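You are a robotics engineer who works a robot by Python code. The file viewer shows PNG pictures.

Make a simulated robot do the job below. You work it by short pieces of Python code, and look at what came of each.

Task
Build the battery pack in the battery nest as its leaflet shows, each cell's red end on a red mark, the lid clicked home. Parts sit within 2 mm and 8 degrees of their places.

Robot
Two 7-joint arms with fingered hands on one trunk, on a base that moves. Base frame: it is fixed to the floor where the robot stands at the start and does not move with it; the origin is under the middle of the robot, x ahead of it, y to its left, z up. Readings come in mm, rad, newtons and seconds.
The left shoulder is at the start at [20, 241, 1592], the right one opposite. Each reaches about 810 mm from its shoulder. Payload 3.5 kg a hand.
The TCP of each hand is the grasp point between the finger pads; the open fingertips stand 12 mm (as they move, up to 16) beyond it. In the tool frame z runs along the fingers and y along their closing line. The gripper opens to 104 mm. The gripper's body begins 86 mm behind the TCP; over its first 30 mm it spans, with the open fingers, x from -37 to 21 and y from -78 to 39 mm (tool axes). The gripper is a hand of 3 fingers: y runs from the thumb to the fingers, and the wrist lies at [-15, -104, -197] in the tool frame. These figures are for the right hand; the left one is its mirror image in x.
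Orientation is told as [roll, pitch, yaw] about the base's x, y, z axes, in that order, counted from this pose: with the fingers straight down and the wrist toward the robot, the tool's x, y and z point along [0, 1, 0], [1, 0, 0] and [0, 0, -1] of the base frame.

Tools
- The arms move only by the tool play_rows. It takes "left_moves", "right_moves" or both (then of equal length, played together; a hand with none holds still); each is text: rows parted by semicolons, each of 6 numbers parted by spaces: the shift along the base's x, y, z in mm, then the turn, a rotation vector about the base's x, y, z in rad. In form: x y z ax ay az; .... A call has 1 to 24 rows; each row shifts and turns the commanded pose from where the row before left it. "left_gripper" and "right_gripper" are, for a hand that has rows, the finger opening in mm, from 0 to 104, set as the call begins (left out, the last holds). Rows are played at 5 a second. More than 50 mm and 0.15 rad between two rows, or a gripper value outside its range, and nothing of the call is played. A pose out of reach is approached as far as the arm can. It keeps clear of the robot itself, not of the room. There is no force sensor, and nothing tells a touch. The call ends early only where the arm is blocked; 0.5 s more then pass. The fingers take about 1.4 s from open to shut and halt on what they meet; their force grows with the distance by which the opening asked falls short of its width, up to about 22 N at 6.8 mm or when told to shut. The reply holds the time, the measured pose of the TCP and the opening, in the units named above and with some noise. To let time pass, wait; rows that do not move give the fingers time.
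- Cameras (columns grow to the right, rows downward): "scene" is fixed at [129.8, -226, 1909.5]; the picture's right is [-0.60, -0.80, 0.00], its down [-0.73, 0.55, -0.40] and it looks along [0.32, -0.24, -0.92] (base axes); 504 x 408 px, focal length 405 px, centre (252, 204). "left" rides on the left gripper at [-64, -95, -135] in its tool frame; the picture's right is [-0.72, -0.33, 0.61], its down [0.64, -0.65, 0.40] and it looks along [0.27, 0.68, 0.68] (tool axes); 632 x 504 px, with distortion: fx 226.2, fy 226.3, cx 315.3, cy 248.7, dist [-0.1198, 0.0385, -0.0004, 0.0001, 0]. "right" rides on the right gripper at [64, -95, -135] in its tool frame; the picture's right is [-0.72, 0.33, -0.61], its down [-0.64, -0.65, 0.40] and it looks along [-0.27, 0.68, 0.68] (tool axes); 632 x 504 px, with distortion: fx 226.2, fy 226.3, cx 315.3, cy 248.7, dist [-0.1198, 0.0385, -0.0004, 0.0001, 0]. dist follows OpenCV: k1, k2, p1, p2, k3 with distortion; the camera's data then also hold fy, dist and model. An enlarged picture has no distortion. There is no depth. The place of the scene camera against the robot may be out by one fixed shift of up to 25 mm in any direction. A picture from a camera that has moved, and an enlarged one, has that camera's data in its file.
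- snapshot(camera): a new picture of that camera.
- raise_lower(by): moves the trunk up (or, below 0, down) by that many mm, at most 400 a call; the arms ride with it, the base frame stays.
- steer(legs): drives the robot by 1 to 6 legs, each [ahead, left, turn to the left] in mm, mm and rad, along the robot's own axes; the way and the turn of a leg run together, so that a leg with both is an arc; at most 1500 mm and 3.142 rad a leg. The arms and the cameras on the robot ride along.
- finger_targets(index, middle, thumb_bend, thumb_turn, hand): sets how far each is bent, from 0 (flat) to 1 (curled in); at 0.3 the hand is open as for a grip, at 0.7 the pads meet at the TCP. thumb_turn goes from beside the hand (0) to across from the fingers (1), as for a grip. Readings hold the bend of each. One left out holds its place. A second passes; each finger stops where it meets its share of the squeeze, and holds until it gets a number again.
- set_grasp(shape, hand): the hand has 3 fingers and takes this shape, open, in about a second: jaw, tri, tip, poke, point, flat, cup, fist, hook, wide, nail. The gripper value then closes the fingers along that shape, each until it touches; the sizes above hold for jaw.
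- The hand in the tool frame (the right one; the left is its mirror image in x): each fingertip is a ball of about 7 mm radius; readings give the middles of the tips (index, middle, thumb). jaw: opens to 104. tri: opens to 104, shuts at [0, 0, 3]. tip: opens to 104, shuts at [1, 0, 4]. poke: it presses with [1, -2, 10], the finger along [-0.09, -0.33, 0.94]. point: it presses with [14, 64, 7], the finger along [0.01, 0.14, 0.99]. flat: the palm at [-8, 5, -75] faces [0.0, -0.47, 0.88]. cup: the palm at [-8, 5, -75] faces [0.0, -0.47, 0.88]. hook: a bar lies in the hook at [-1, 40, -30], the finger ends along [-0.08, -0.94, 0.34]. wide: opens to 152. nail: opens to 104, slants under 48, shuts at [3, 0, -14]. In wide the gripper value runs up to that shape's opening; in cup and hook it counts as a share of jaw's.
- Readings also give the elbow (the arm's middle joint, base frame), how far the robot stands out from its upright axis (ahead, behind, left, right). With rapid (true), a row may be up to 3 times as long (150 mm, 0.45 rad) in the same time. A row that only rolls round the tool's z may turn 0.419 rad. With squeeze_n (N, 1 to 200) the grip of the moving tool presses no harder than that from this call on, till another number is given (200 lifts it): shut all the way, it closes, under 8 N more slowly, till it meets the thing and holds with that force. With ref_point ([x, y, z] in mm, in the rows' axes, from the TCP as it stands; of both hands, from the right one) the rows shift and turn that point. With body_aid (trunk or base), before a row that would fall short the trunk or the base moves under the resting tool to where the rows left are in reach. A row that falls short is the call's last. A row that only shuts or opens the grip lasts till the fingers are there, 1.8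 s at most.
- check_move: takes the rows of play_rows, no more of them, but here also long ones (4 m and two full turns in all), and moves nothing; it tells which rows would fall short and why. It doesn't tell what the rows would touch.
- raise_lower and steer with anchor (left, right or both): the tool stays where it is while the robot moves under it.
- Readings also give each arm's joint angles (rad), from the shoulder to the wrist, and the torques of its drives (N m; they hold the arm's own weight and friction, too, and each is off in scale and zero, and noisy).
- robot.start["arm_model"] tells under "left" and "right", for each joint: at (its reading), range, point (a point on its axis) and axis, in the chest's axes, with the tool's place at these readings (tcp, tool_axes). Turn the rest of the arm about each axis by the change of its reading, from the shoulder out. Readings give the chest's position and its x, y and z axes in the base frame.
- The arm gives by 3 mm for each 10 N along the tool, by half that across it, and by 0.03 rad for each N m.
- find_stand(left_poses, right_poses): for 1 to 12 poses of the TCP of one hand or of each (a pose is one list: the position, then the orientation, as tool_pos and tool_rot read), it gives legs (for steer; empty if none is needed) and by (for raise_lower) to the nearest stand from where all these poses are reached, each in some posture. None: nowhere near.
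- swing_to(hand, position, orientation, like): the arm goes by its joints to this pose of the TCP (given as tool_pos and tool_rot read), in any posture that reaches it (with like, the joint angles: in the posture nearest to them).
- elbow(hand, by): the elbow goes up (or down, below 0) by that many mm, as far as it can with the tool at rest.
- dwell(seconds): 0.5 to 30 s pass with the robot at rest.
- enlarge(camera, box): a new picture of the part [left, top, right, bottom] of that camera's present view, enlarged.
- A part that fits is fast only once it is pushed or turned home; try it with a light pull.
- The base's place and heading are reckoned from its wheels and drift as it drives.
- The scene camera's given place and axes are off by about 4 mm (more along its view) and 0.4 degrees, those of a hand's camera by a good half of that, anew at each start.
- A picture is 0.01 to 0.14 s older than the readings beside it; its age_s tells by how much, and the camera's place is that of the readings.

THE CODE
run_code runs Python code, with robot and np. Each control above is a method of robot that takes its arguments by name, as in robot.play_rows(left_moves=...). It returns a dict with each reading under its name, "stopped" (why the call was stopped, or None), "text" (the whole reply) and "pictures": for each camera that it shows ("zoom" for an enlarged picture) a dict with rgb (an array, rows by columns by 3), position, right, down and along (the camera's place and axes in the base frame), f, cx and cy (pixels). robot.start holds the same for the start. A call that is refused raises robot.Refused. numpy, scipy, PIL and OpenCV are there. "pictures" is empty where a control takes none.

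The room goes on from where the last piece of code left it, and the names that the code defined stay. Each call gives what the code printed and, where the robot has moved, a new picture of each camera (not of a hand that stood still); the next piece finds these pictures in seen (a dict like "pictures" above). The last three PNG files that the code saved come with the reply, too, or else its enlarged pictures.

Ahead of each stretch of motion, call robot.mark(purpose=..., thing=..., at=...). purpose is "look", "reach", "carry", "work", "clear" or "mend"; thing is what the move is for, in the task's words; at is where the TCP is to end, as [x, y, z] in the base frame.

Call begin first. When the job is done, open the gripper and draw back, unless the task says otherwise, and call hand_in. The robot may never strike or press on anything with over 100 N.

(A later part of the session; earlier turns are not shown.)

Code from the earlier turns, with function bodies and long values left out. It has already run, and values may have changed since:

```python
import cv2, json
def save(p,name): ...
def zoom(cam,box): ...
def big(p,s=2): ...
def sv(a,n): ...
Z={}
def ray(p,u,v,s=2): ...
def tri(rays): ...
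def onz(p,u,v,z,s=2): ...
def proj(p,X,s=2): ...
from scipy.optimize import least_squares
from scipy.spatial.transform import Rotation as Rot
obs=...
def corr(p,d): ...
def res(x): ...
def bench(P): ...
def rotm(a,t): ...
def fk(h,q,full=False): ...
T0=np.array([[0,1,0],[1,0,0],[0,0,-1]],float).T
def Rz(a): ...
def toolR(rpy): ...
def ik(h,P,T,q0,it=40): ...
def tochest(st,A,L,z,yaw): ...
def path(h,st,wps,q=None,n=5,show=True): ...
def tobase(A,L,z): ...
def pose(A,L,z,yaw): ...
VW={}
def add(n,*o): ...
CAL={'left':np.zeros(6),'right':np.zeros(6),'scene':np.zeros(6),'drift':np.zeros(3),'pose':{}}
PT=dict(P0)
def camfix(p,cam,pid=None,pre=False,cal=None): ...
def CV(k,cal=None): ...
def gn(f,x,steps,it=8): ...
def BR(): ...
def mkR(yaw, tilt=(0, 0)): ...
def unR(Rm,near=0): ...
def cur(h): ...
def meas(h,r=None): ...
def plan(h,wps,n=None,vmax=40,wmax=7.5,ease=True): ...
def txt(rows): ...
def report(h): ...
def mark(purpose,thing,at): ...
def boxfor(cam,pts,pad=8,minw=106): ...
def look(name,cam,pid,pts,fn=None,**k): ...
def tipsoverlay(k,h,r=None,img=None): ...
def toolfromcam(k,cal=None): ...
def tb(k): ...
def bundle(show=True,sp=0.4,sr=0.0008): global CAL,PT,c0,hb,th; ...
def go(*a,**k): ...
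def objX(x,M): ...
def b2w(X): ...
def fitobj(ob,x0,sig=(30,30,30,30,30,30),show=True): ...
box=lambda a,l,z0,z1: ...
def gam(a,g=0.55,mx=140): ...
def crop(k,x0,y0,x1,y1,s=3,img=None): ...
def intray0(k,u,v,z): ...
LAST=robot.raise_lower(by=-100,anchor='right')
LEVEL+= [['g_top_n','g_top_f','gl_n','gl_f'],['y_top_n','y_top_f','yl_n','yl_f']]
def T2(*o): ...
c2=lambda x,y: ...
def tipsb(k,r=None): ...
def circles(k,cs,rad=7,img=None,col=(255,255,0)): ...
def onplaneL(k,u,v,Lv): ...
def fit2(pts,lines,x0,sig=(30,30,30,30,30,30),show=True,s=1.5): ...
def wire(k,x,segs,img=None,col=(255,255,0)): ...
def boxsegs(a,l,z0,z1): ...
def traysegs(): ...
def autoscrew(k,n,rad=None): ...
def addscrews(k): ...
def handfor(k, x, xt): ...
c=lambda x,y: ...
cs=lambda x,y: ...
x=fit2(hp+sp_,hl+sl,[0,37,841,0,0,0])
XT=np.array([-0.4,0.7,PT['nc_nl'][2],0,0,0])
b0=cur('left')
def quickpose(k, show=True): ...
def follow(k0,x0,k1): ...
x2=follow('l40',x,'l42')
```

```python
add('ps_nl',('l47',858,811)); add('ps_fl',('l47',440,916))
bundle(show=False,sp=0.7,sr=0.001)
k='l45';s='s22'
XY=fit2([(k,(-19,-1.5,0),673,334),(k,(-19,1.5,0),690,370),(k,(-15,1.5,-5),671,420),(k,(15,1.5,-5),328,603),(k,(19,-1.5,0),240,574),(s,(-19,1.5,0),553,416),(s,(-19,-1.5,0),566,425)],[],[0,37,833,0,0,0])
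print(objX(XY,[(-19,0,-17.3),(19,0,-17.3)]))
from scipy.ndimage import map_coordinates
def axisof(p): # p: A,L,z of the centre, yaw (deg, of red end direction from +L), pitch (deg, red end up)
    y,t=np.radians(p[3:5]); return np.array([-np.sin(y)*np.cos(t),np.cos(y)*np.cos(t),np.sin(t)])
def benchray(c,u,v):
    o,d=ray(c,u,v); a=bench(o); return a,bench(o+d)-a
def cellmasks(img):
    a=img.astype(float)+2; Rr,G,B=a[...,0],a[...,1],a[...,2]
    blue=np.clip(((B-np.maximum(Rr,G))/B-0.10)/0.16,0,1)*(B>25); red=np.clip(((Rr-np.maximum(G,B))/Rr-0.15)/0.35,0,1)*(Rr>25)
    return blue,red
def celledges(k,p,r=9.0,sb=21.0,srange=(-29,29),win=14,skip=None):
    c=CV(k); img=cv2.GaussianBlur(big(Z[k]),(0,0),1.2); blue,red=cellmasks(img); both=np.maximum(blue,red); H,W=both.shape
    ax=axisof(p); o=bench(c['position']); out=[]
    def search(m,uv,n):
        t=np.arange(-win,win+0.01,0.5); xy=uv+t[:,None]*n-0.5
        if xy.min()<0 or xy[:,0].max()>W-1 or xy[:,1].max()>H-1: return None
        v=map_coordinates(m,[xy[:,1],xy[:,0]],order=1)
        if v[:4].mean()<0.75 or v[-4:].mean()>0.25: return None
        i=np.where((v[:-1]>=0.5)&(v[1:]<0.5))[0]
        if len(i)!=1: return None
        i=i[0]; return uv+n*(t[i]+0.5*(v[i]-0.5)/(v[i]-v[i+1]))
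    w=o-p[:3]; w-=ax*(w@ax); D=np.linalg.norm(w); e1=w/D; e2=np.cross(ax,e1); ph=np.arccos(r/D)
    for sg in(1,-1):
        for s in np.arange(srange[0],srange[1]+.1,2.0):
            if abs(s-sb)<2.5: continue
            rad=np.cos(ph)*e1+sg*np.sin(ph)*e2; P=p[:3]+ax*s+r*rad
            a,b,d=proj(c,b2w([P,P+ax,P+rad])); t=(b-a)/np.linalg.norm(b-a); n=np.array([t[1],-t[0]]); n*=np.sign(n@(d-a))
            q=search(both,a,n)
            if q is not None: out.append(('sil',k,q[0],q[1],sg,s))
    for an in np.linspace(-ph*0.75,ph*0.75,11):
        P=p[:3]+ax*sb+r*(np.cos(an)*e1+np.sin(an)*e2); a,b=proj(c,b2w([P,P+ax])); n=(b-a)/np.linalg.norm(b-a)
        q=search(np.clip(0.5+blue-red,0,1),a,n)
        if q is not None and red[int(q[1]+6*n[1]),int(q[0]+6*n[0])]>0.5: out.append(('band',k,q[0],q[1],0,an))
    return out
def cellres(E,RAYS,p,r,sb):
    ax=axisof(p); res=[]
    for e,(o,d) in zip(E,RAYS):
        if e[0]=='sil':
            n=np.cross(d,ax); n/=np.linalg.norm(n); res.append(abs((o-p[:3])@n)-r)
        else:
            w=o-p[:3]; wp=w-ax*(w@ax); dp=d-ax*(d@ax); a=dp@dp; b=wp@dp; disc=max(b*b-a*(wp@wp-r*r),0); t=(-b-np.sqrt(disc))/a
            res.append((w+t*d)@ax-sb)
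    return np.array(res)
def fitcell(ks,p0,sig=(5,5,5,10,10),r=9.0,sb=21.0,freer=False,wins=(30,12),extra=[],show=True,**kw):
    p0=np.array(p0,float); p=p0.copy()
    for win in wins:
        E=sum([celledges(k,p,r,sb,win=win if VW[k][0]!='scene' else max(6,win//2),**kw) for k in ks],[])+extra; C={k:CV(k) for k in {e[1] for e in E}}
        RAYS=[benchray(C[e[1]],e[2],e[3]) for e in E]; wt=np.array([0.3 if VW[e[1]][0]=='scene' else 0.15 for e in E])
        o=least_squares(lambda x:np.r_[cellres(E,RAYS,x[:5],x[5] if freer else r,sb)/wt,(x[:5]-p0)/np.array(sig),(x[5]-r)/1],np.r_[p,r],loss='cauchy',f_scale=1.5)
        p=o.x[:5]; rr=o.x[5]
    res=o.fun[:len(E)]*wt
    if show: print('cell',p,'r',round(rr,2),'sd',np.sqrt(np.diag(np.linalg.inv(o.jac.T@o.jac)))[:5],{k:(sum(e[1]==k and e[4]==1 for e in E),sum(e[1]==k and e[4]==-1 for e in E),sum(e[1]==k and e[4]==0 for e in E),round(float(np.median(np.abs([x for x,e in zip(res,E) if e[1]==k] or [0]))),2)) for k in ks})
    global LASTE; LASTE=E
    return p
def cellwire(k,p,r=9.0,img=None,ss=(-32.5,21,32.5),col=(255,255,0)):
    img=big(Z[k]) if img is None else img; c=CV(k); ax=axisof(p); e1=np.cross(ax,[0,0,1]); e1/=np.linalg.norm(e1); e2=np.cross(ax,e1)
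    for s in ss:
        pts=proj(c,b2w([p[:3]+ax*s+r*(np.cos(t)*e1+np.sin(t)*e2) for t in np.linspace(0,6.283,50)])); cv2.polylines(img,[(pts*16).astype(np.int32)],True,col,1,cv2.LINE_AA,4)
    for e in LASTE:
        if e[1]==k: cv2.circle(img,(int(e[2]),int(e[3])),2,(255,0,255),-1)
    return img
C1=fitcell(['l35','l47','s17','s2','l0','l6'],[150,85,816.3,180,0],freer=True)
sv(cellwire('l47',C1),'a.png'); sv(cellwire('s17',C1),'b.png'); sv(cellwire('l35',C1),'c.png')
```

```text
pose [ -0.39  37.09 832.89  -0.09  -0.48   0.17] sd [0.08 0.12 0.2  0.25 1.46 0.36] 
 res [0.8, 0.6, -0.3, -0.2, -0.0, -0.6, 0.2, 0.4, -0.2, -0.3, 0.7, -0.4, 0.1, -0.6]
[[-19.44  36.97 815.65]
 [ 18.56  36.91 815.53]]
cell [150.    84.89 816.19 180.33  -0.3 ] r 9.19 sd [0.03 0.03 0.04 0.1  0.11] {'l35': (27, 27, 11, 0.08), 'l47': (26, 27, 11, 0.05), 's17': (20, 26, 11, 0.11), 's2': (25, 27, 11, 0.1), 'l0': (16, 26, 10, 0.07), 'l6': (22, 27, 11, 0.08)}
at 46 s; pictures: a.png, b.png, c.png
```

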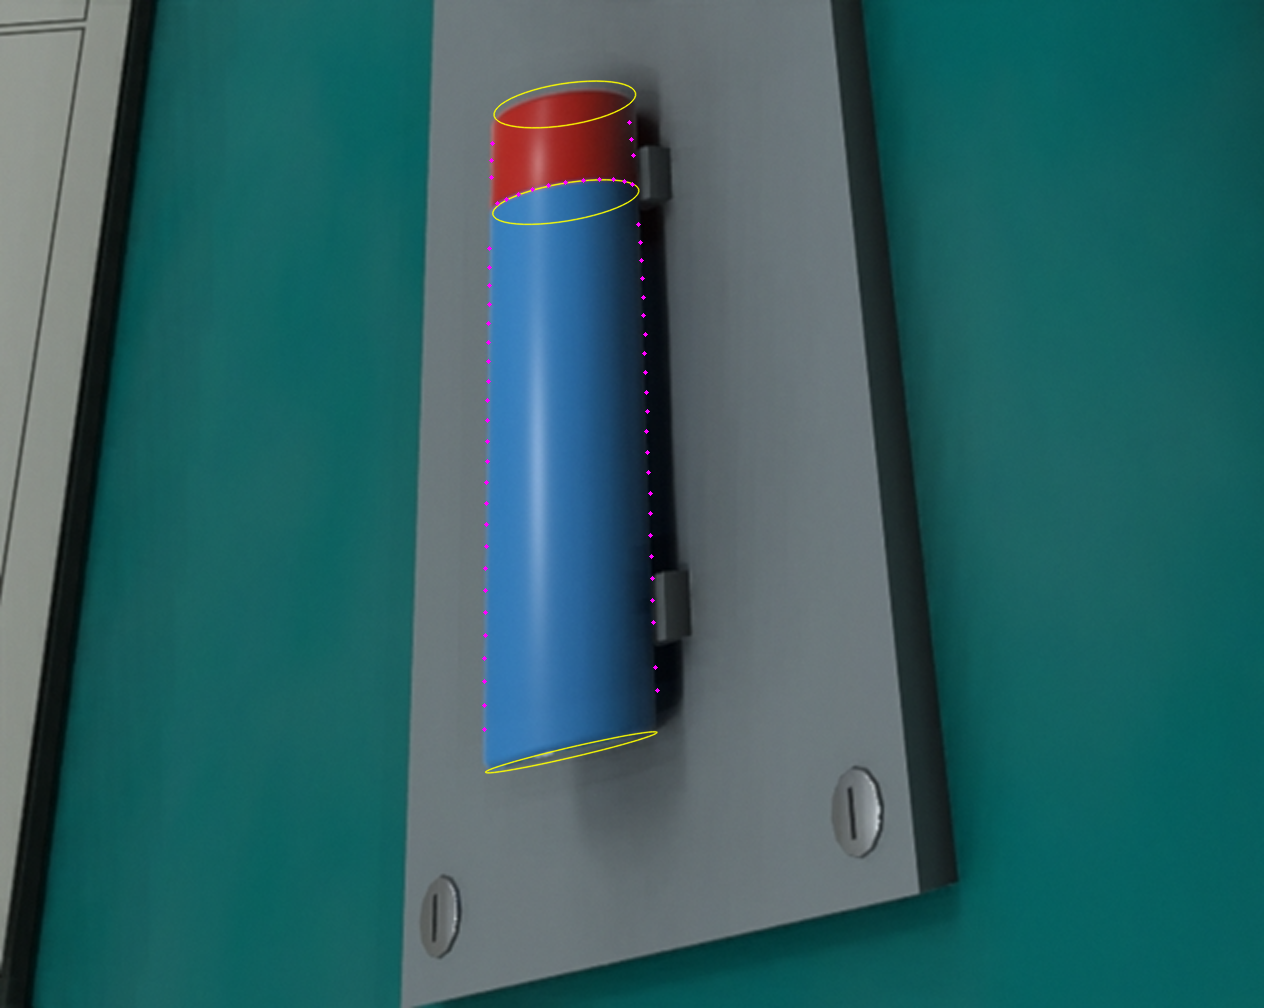

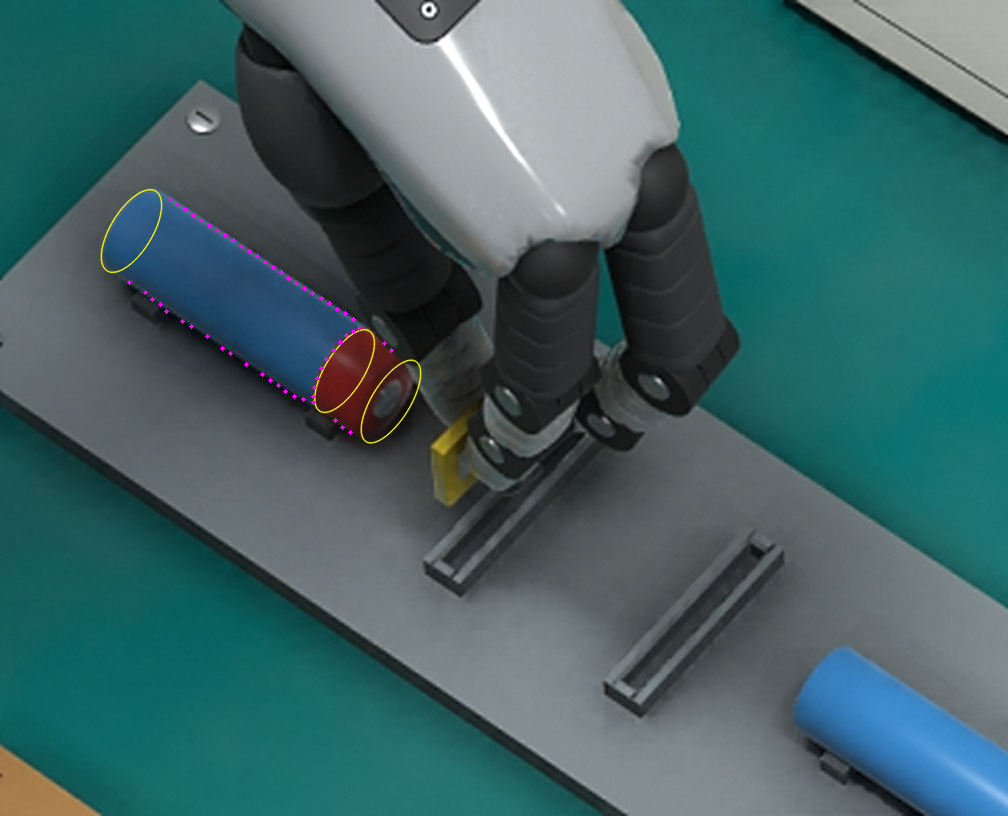

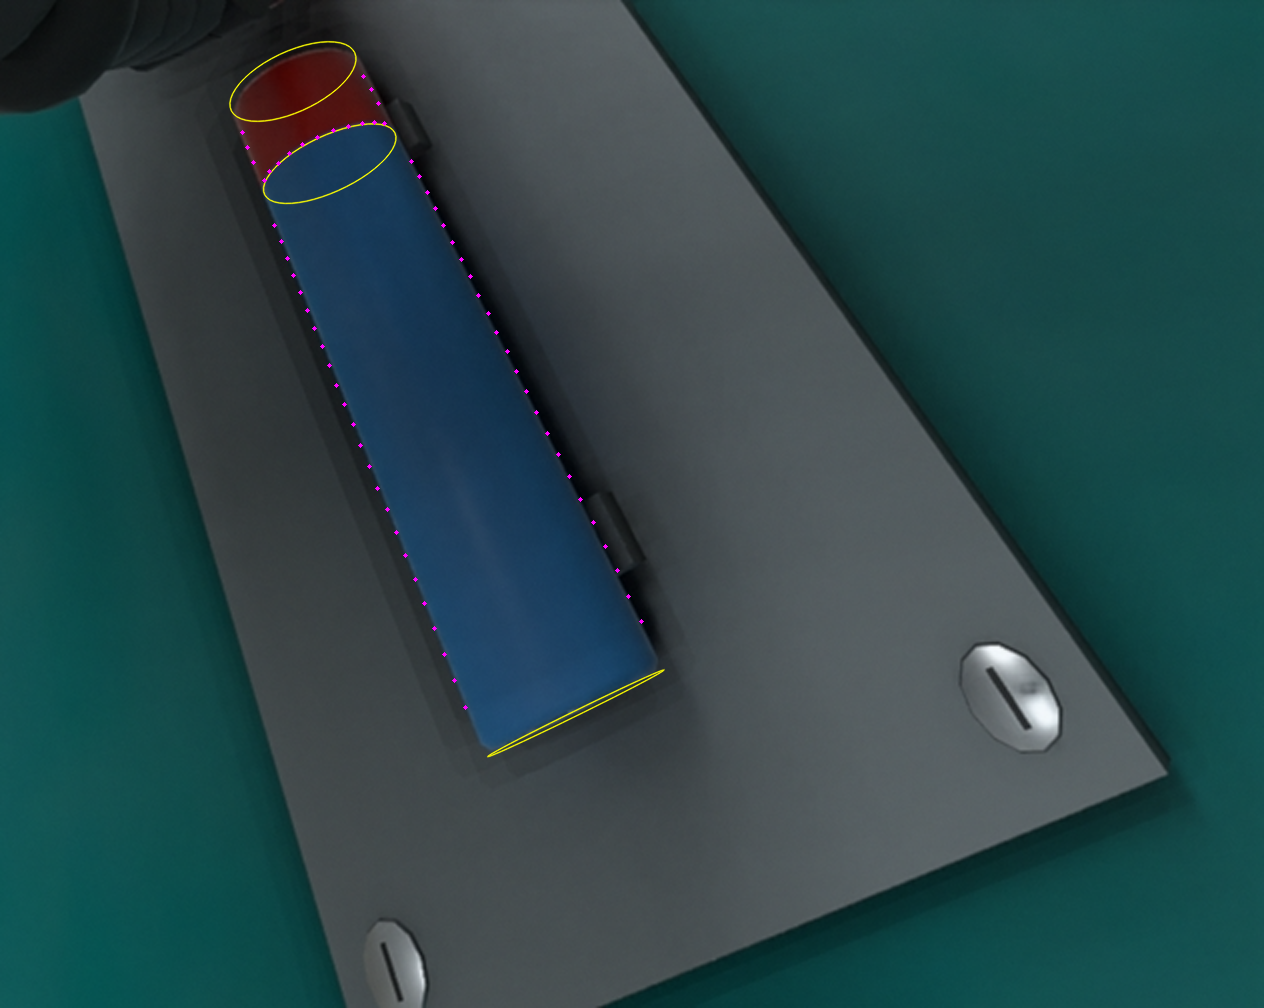

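```python
mark('reach','first cell',(151.2,84,820))
go(left=[(80,66,866,-42,-1,0),(143,83,854,-4,0,0),(151.2,84.2,838,0,0,0),(151.2,84.2,819.8,0,0,0)],vmax=25,lg=32)
print(LAST['left_fingertips'])
look('l48','left','L26',[(150,50,816),(150,120,816),(125,85,816),(175,85,816)],'a.png',pad=6)
look('l49','left','L26',[(183,128,807),(117,128,807),(117,-30,807),(183,-30,807)],'b.png',pad=8)
look('s23','scene','S',[(150,50,815),(150,85,850),(150,120,815)],'c.png',pad=8)
```

```text
left cmd [151.2  84.2 819.8   0.    0.    0. ] meas-cmd [-0.67  0.29 -0.4  -0.5  -0.11  0.  ] gap 27.3 q [0.283, 0.525, -0.424, 1.609, 0.225, -1.038, 0.588]
t 49.4 chest [470.8, -184.1, 1291.1]
[[-5.5, 23.0, 5.4], [10.4, 23.0, 4.0], [-0.4, -24.0, 2.9]]
at 49 s; pictures: scene, left, a.png, b.png, c.png
```

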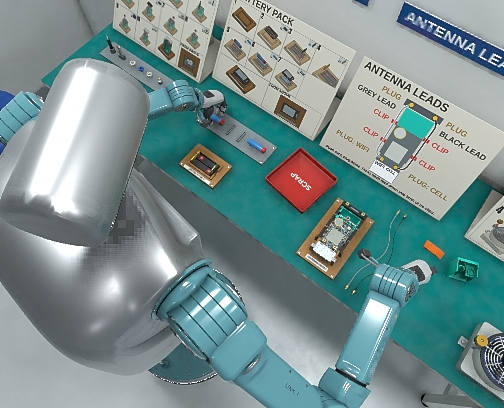

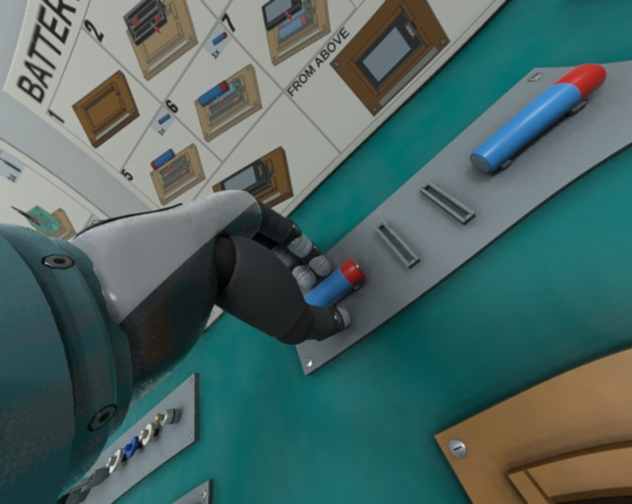

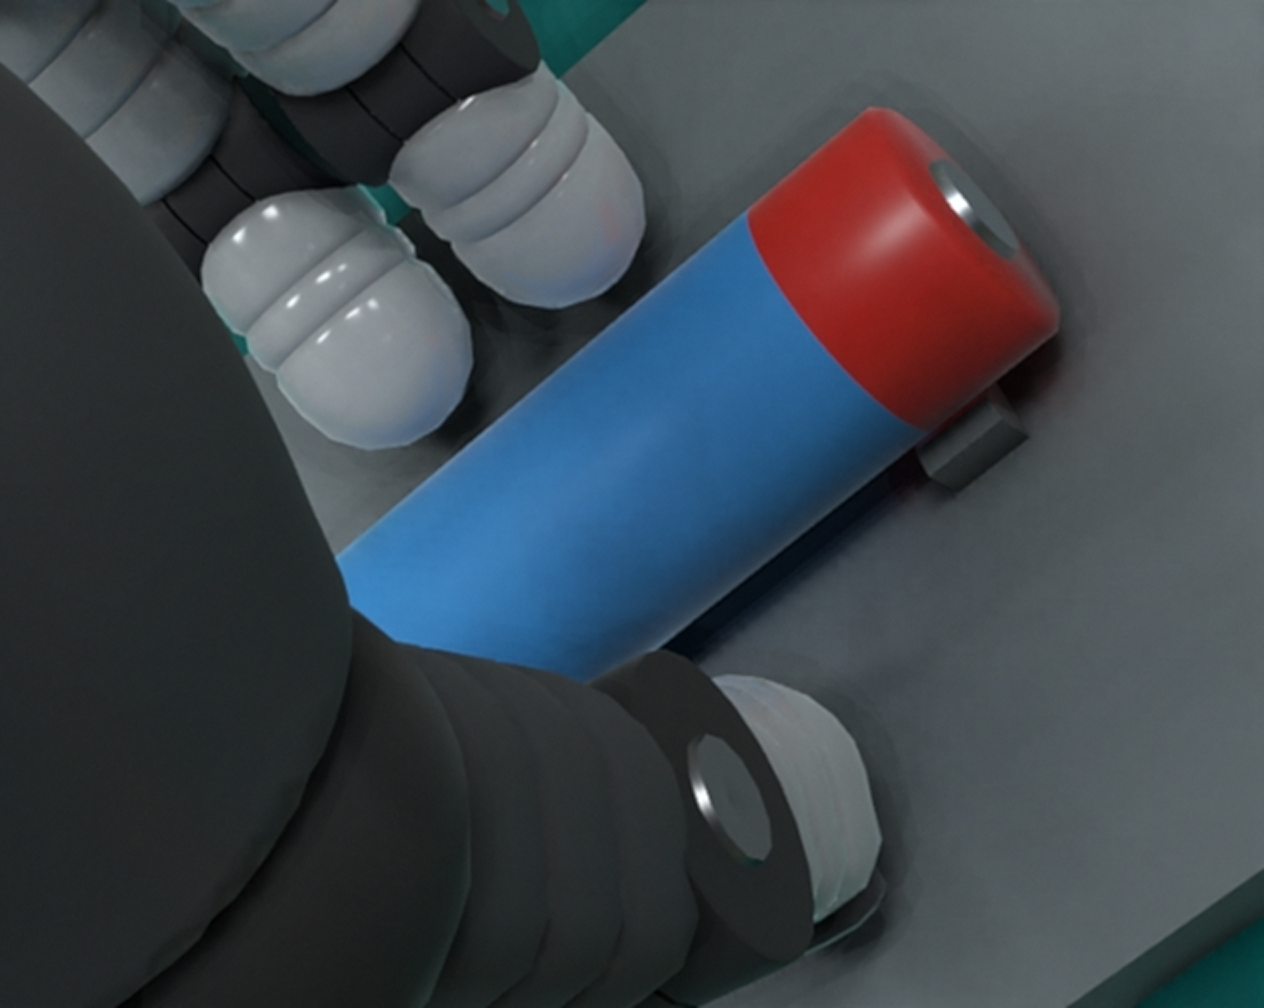

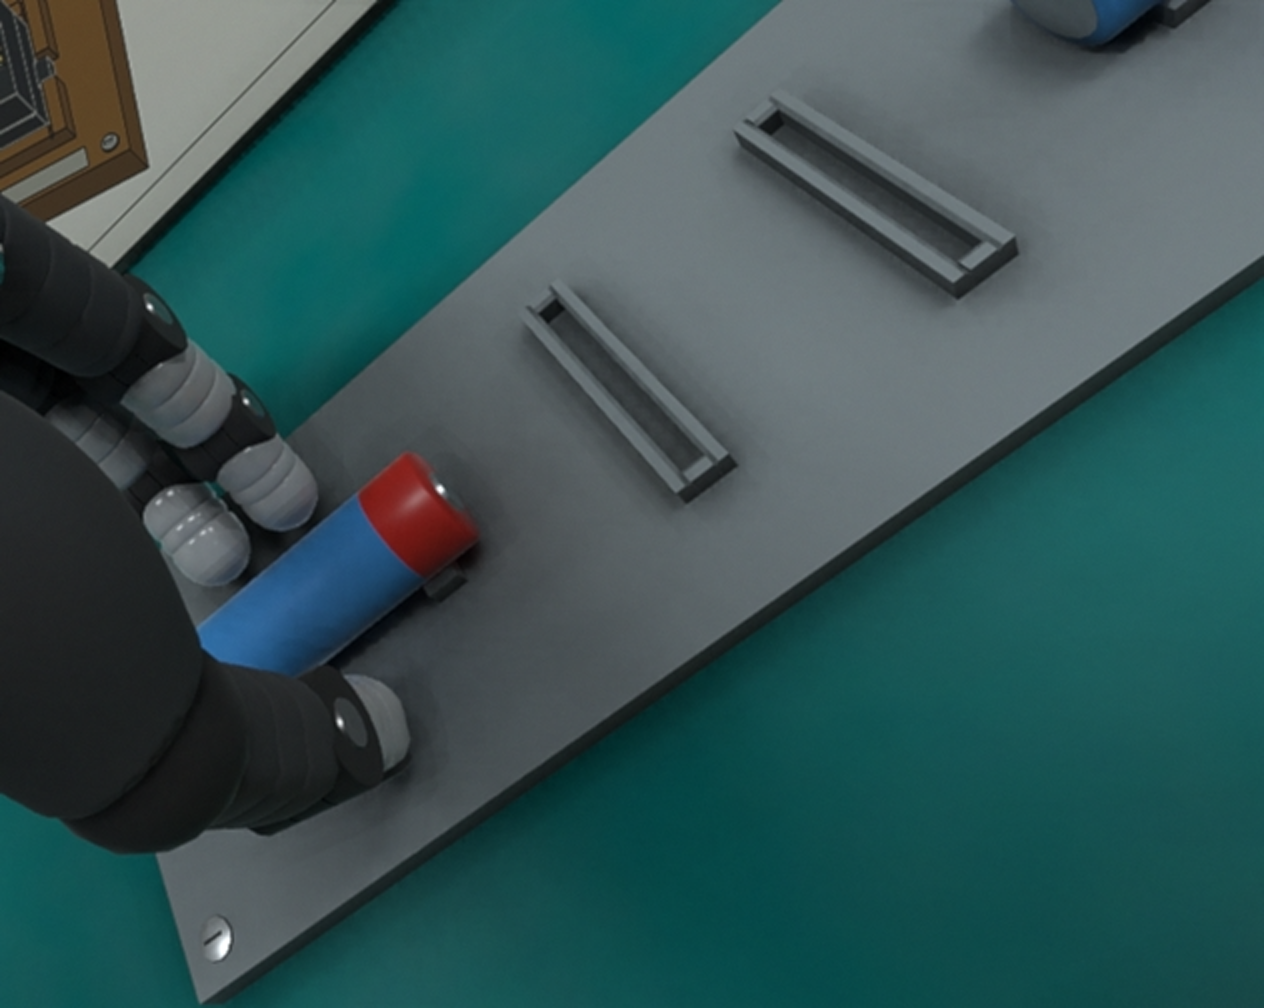

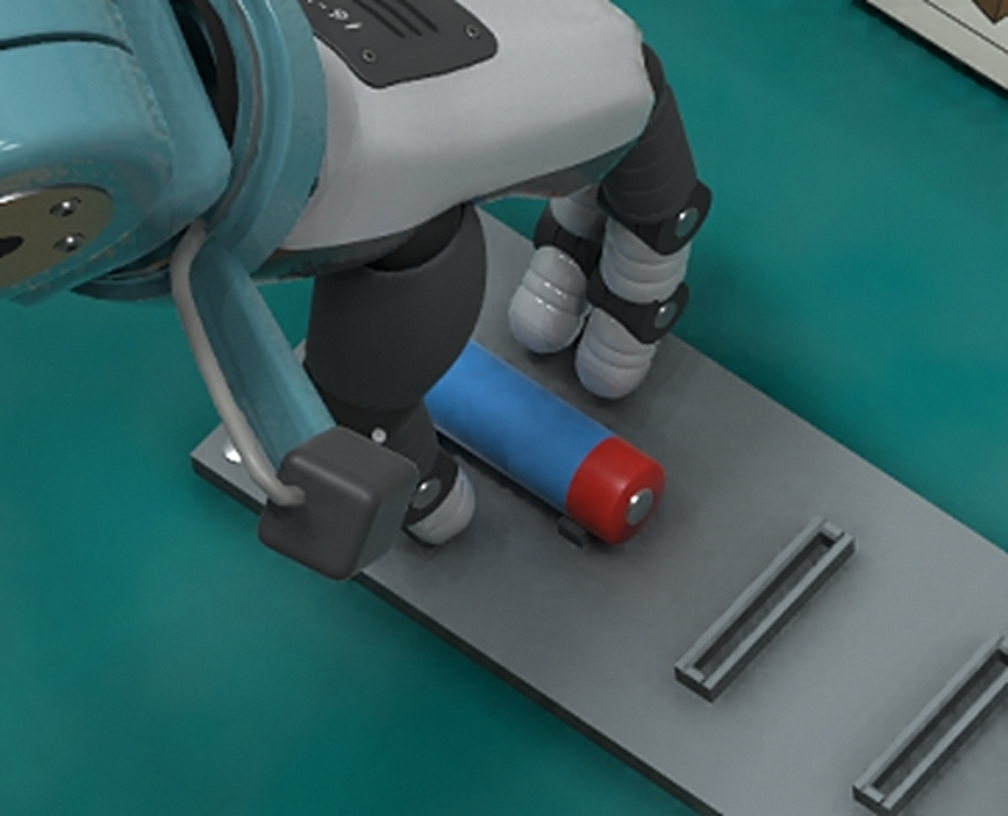

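```python
add('ps_nl',('l49',217,938)); add('h_y',('l49',686,504)); add('h_g',('l49',958,298))
look('l50','left','L26',[(150,-50,816),(150,-120,816),(183,-128,807)],'a.png',pad=8)
quickpose('l49'); print(tipsb('l49'))
C2=fitcell(['l50','s2','l1','l6','l18','s10'],[149.5,-85.5,816.3,180,0],freer=True)
sv(cellwire('l50',C2),'a.png')
sv(circles('l48',tipsb('l49'),img=cellwire('l48',C1)),'b.png')
sv(big(zoom('left',[120,10,340,220])),'c.png')
```

```text
cam corr [-0.48 -0.11 -0.19  0.12 -0.17 -0.35] res 1.1 tool [150.17  84.67 820.58  -0.44  -0.1    0.01]
[[173.13  78.98 815.19]
 [173.25  94.89 816.56]
 [126.17  84.45 817.69]]
cell [149.8  -85.2  816.14 180.51  -0.57] r 9.2 sd [0.04 0.04 0.05 0.13 0.15] {'l50': (9, 27, 10, 0.1), 's2': (27, 27, 11, 0.1), 'l1': (27, 27, 10, 0.08), 'l6': (20, 27, 10, 0.15), 'l18': (26, 18, 11, 0.19), 's10': (15, 25, 10, 0.17)}
at 49 s; pictures: a.png, b.png, c.png
```

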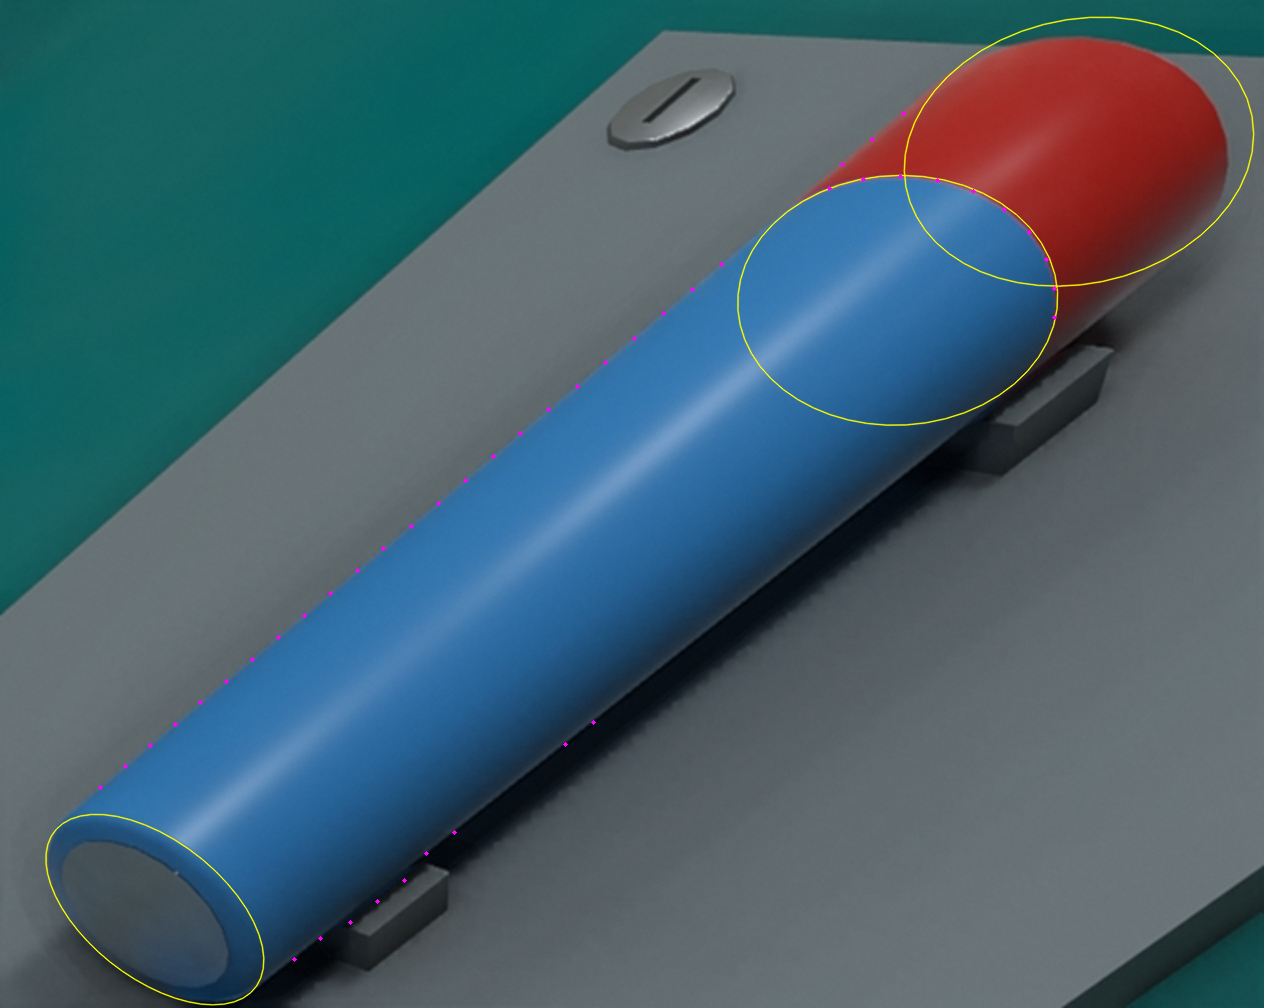

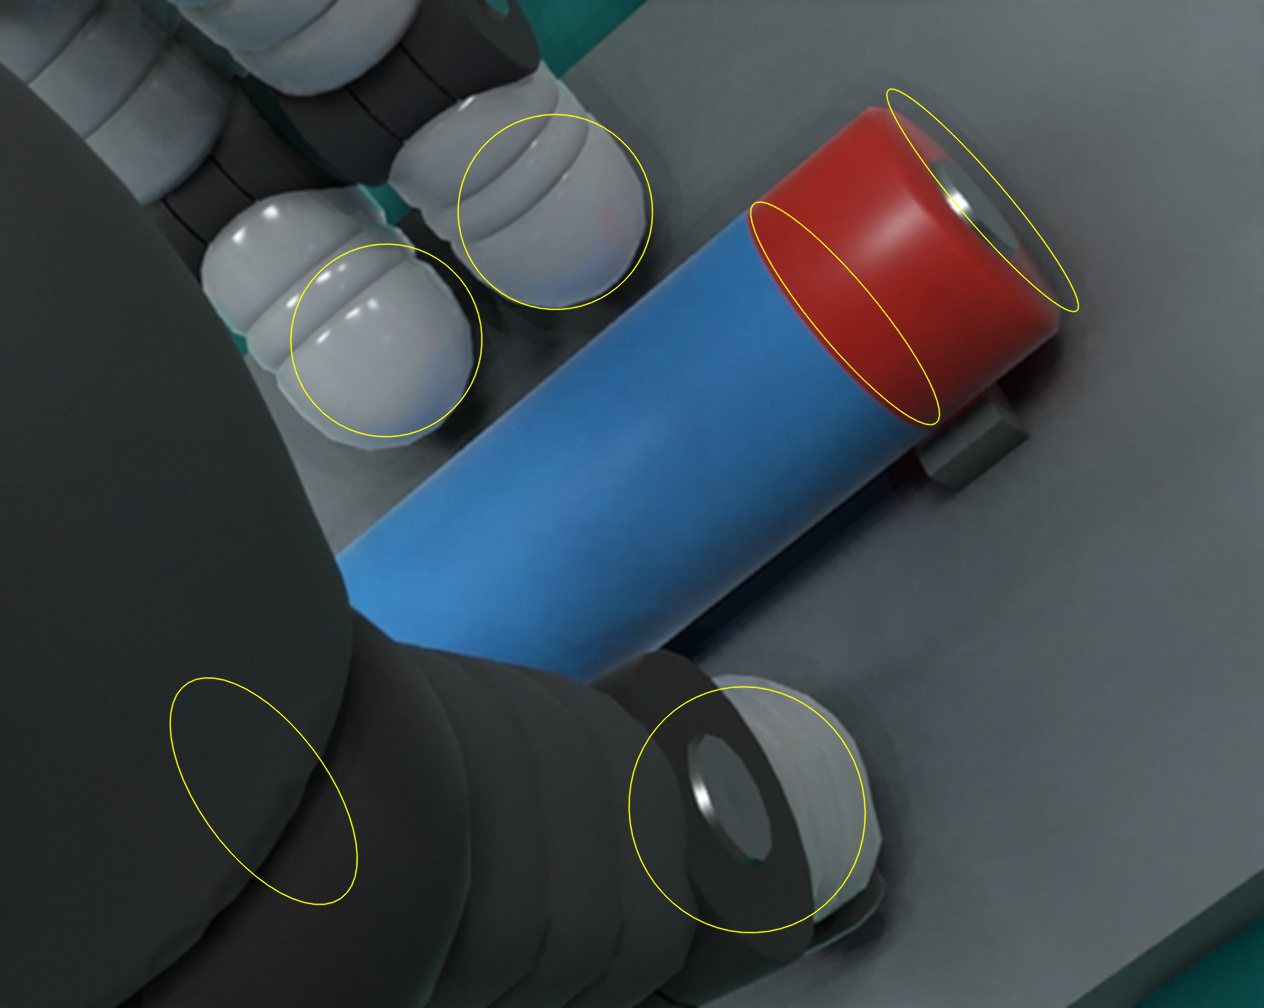

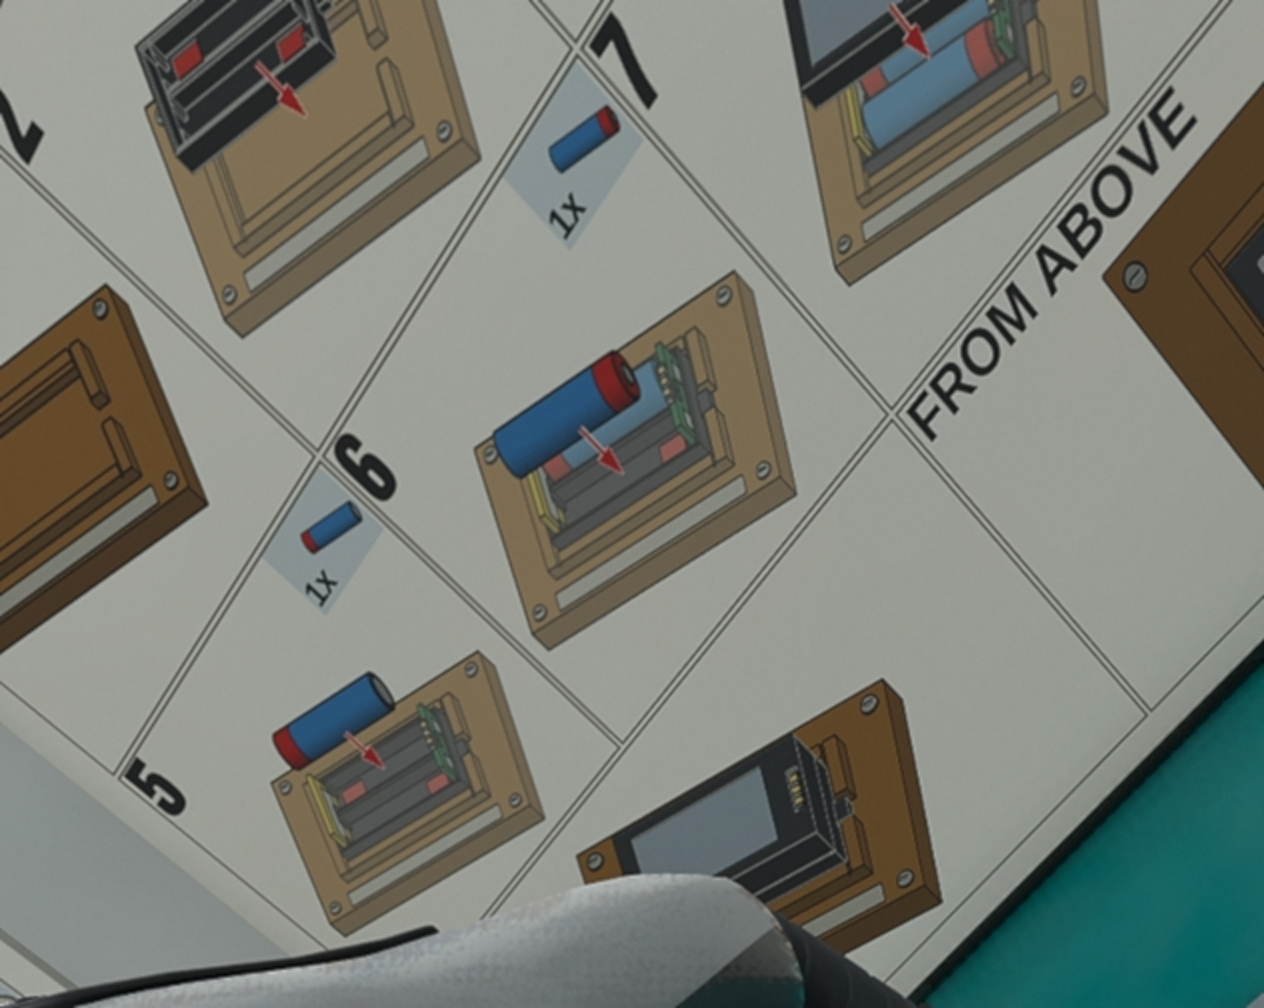

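```python
go(left=[cur('left')],lg=0,sq=10); print(LAST['left_fingertips'])
mark('carry','first cell',(10,1,835))
go(left=[cur('left')+[0,0,24,0,0,0]],vmax=8); print(LAST['left_fingertips'])
look('l51','left','L27',[(150,50,840),(150,120,840),(125,85,840),(175,85,840)],'a.png',pad=6)
look('l52','left','L27',[(183,128,807),(117,128,807),(117,-30,807),(183,-30,807)],'b.png',pad=8)
look('s24','scene','S',[(150,50,815),(150,85,870),(150,120,815)],'c.png',pad=8)
```

```text
left cmd [151.2  84.2 819.8   0.    0.    0. ] meas-cmd [-0.23  0.67 -0.1  -0.5  -0.11  0.  ] gap 10.0 q [0.284, 0.525, -0.422, 1.607, 0.227, -1.037, 0.586]
t 50.6 chest [470.8, -184.1, 1291.1]
[[-7.1, 13.7, 5.2], [11.1, 14.2, 3.9], [-0.2, -15.2, 2.3]]
left cmd [151.2  84.2 843.8   0.    0.    0. ] meas-cmd [-0.57  0.26 -0.4  -0.5  -0.12 -0.06] gap 9.4 q [0.293, 0.546, -0.408, 1.682, 0.25, -1.112, 0.588]
t 51.7 chest [470.9, -184.1, 1291.1]
[[-6.0, 12.1, 5.2], [11.1, 14.2, 3.9], [-0.2, -15.2, 2.3]]
at 52 s; pictures: scene, left, a.png, b.png, c.png
```

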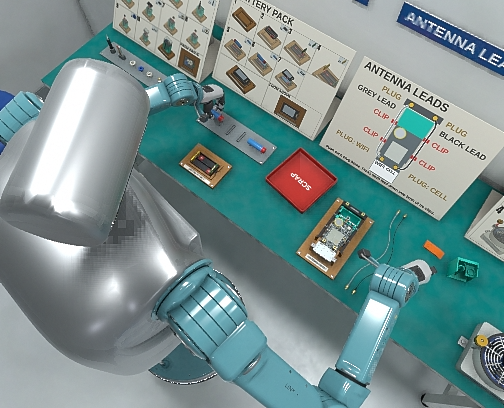

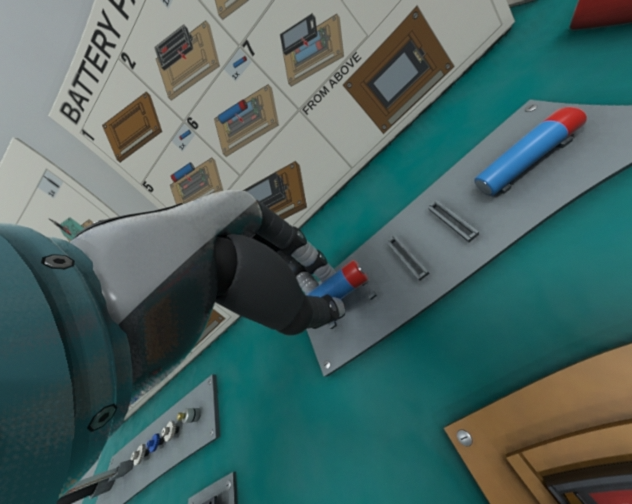

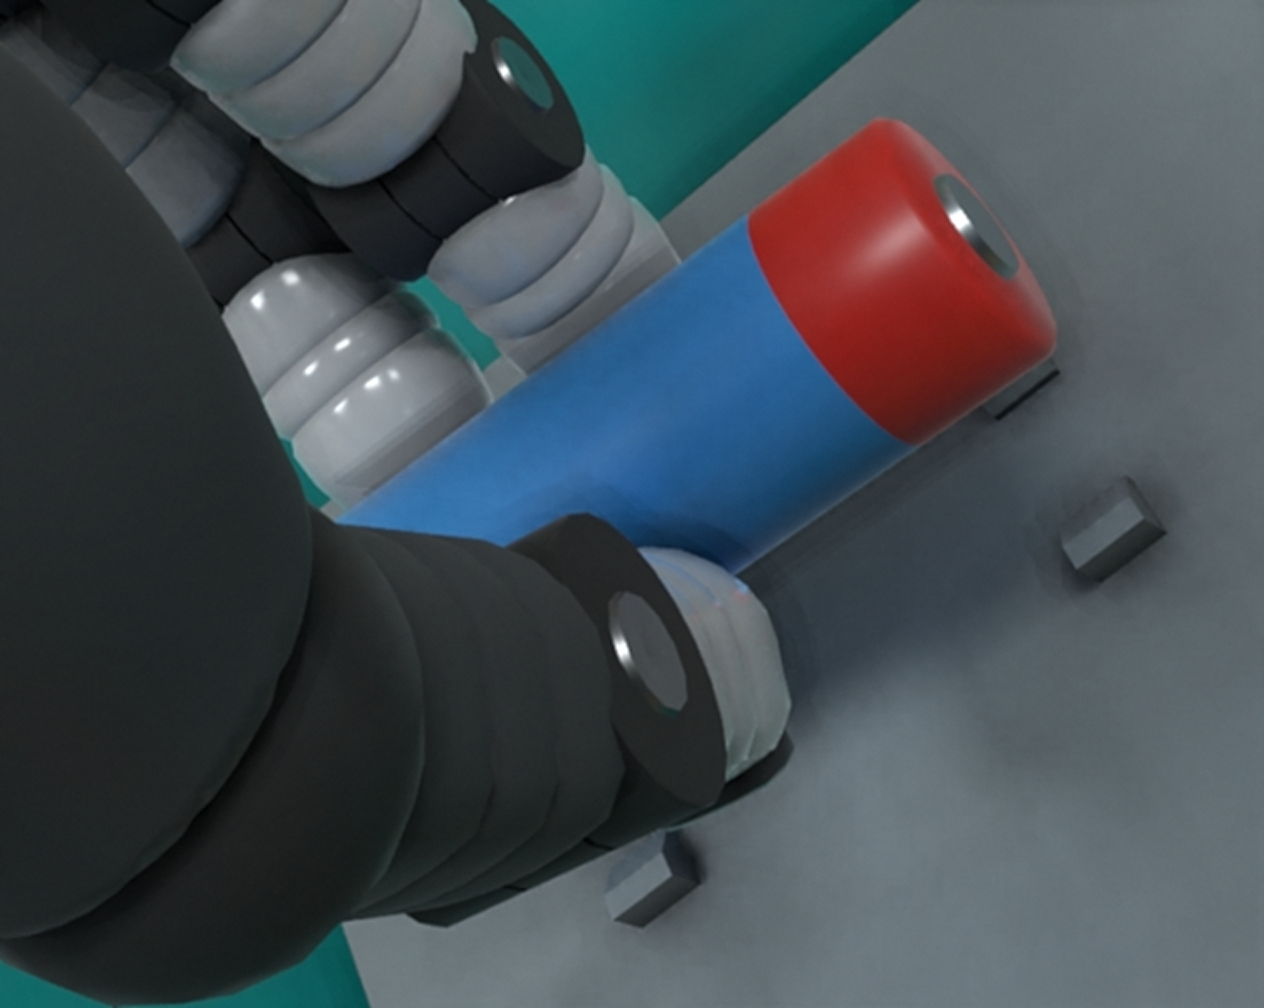

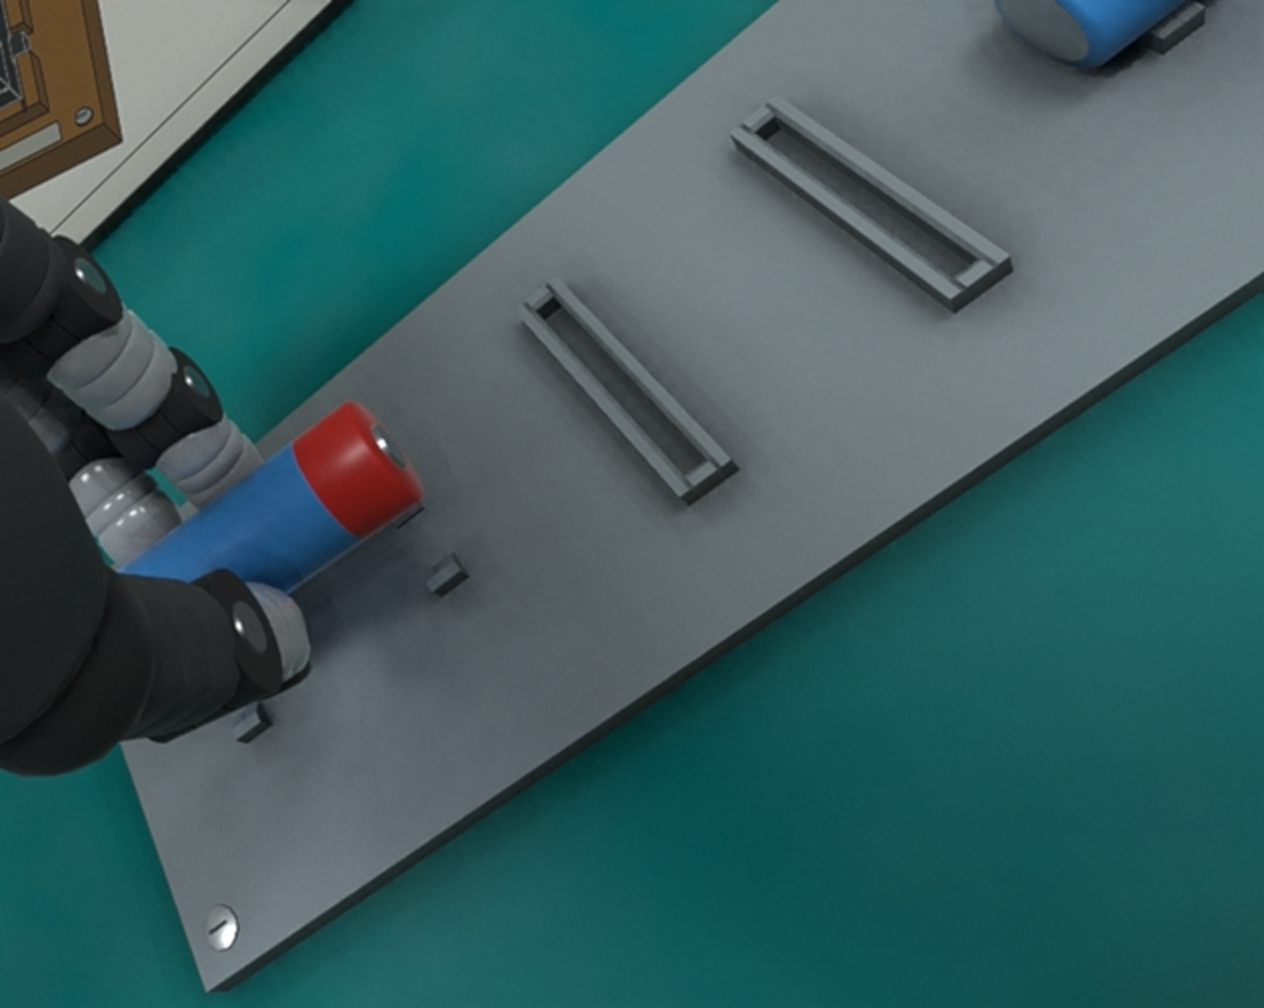

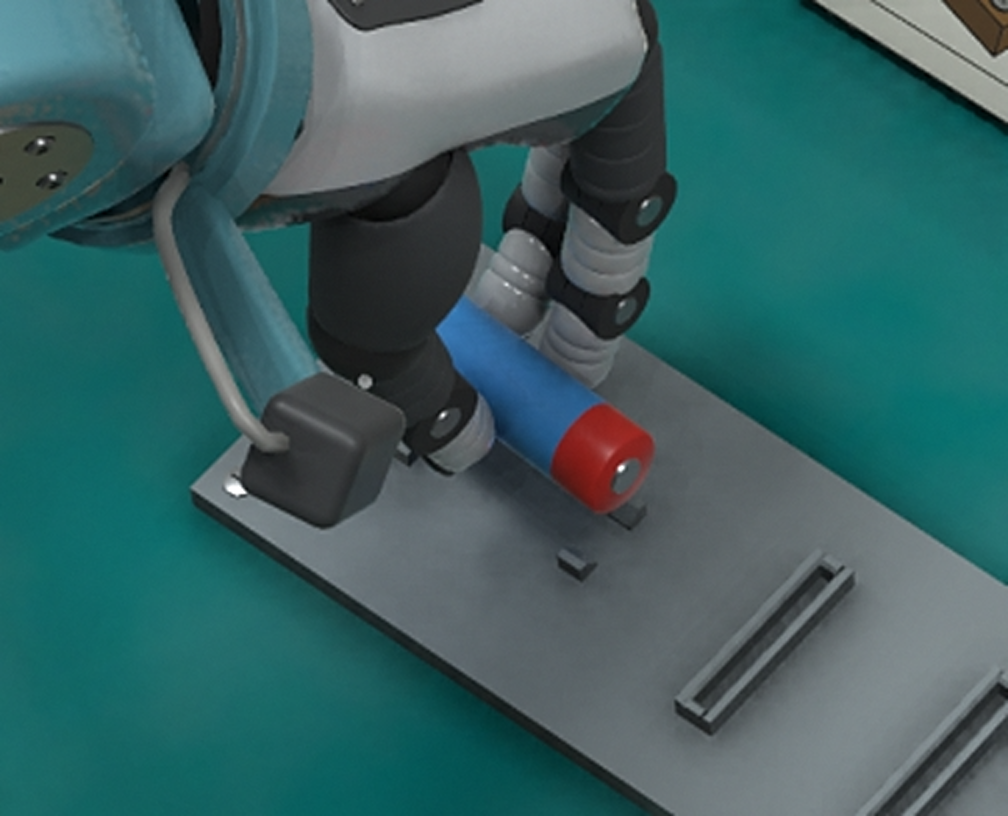

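```python
add('ps_nl',('l52',222,927)); add('h_y',('l52',689,505)); add('h_g',('l52',955,314))
quickpose('l52')
p=fitcell(['l51','s24'],[149,85,840.5,176,0],sig=(2,2,0.7,10,3),r=9.05,wins=(40,12),srange=(-14,29))
sv(cellwire('l51',p),'a.png')
def cellx(p): # as an object pose whose +y is the red end
    ax=axisof(p); rv=np.cross([ax[0],ax[1],0]/np.hypot(ax[0],ax[1]),ax); return np.r_[p[:4],np.degrees(rv[:2])]
H1=handfor('l51',cellx(p),np.array([10.6,0.9,842,0,0,0])); print(H1,tb('l51'),cur('left'))
go(left=[(120,70,866,-35,0,0),(60,35,872,-110,0,0),(16,4,862,H1[3]+8,H1[4],H1[5]),H1],check=True)
```

```text
cam corr [-1.53  0.17 -0.06  0.05  0.59  0.09] res 1.0 tool [150.72  84.28 844.99  -0.49  -0.1    0.03]
cell [150.52  84.86 839.45 176.73  -0.9 ] r 9.05 sd [0.2  0.19 0.3  0.52 0.79] {'l51': (10, 20, 11, 0.02), 's24': (9, 20, 11, 0.08)}
[  10.37    1.37  847.55 -177.22    1.     -0.02] [150.72  84.28 844.99  -0.49  -0.1    0.03] [151.2  84.2 843.8   0.    0.    0. ]
28 rows every row is in reach
left fingertips at the last pose, as now bent (base frame): [[726.0, -486.0, 861.0], [712.0, -496.0, 862.0], [740.0, -510.0, 864.0]]
at 52 s; pictures: scene, a.png
```

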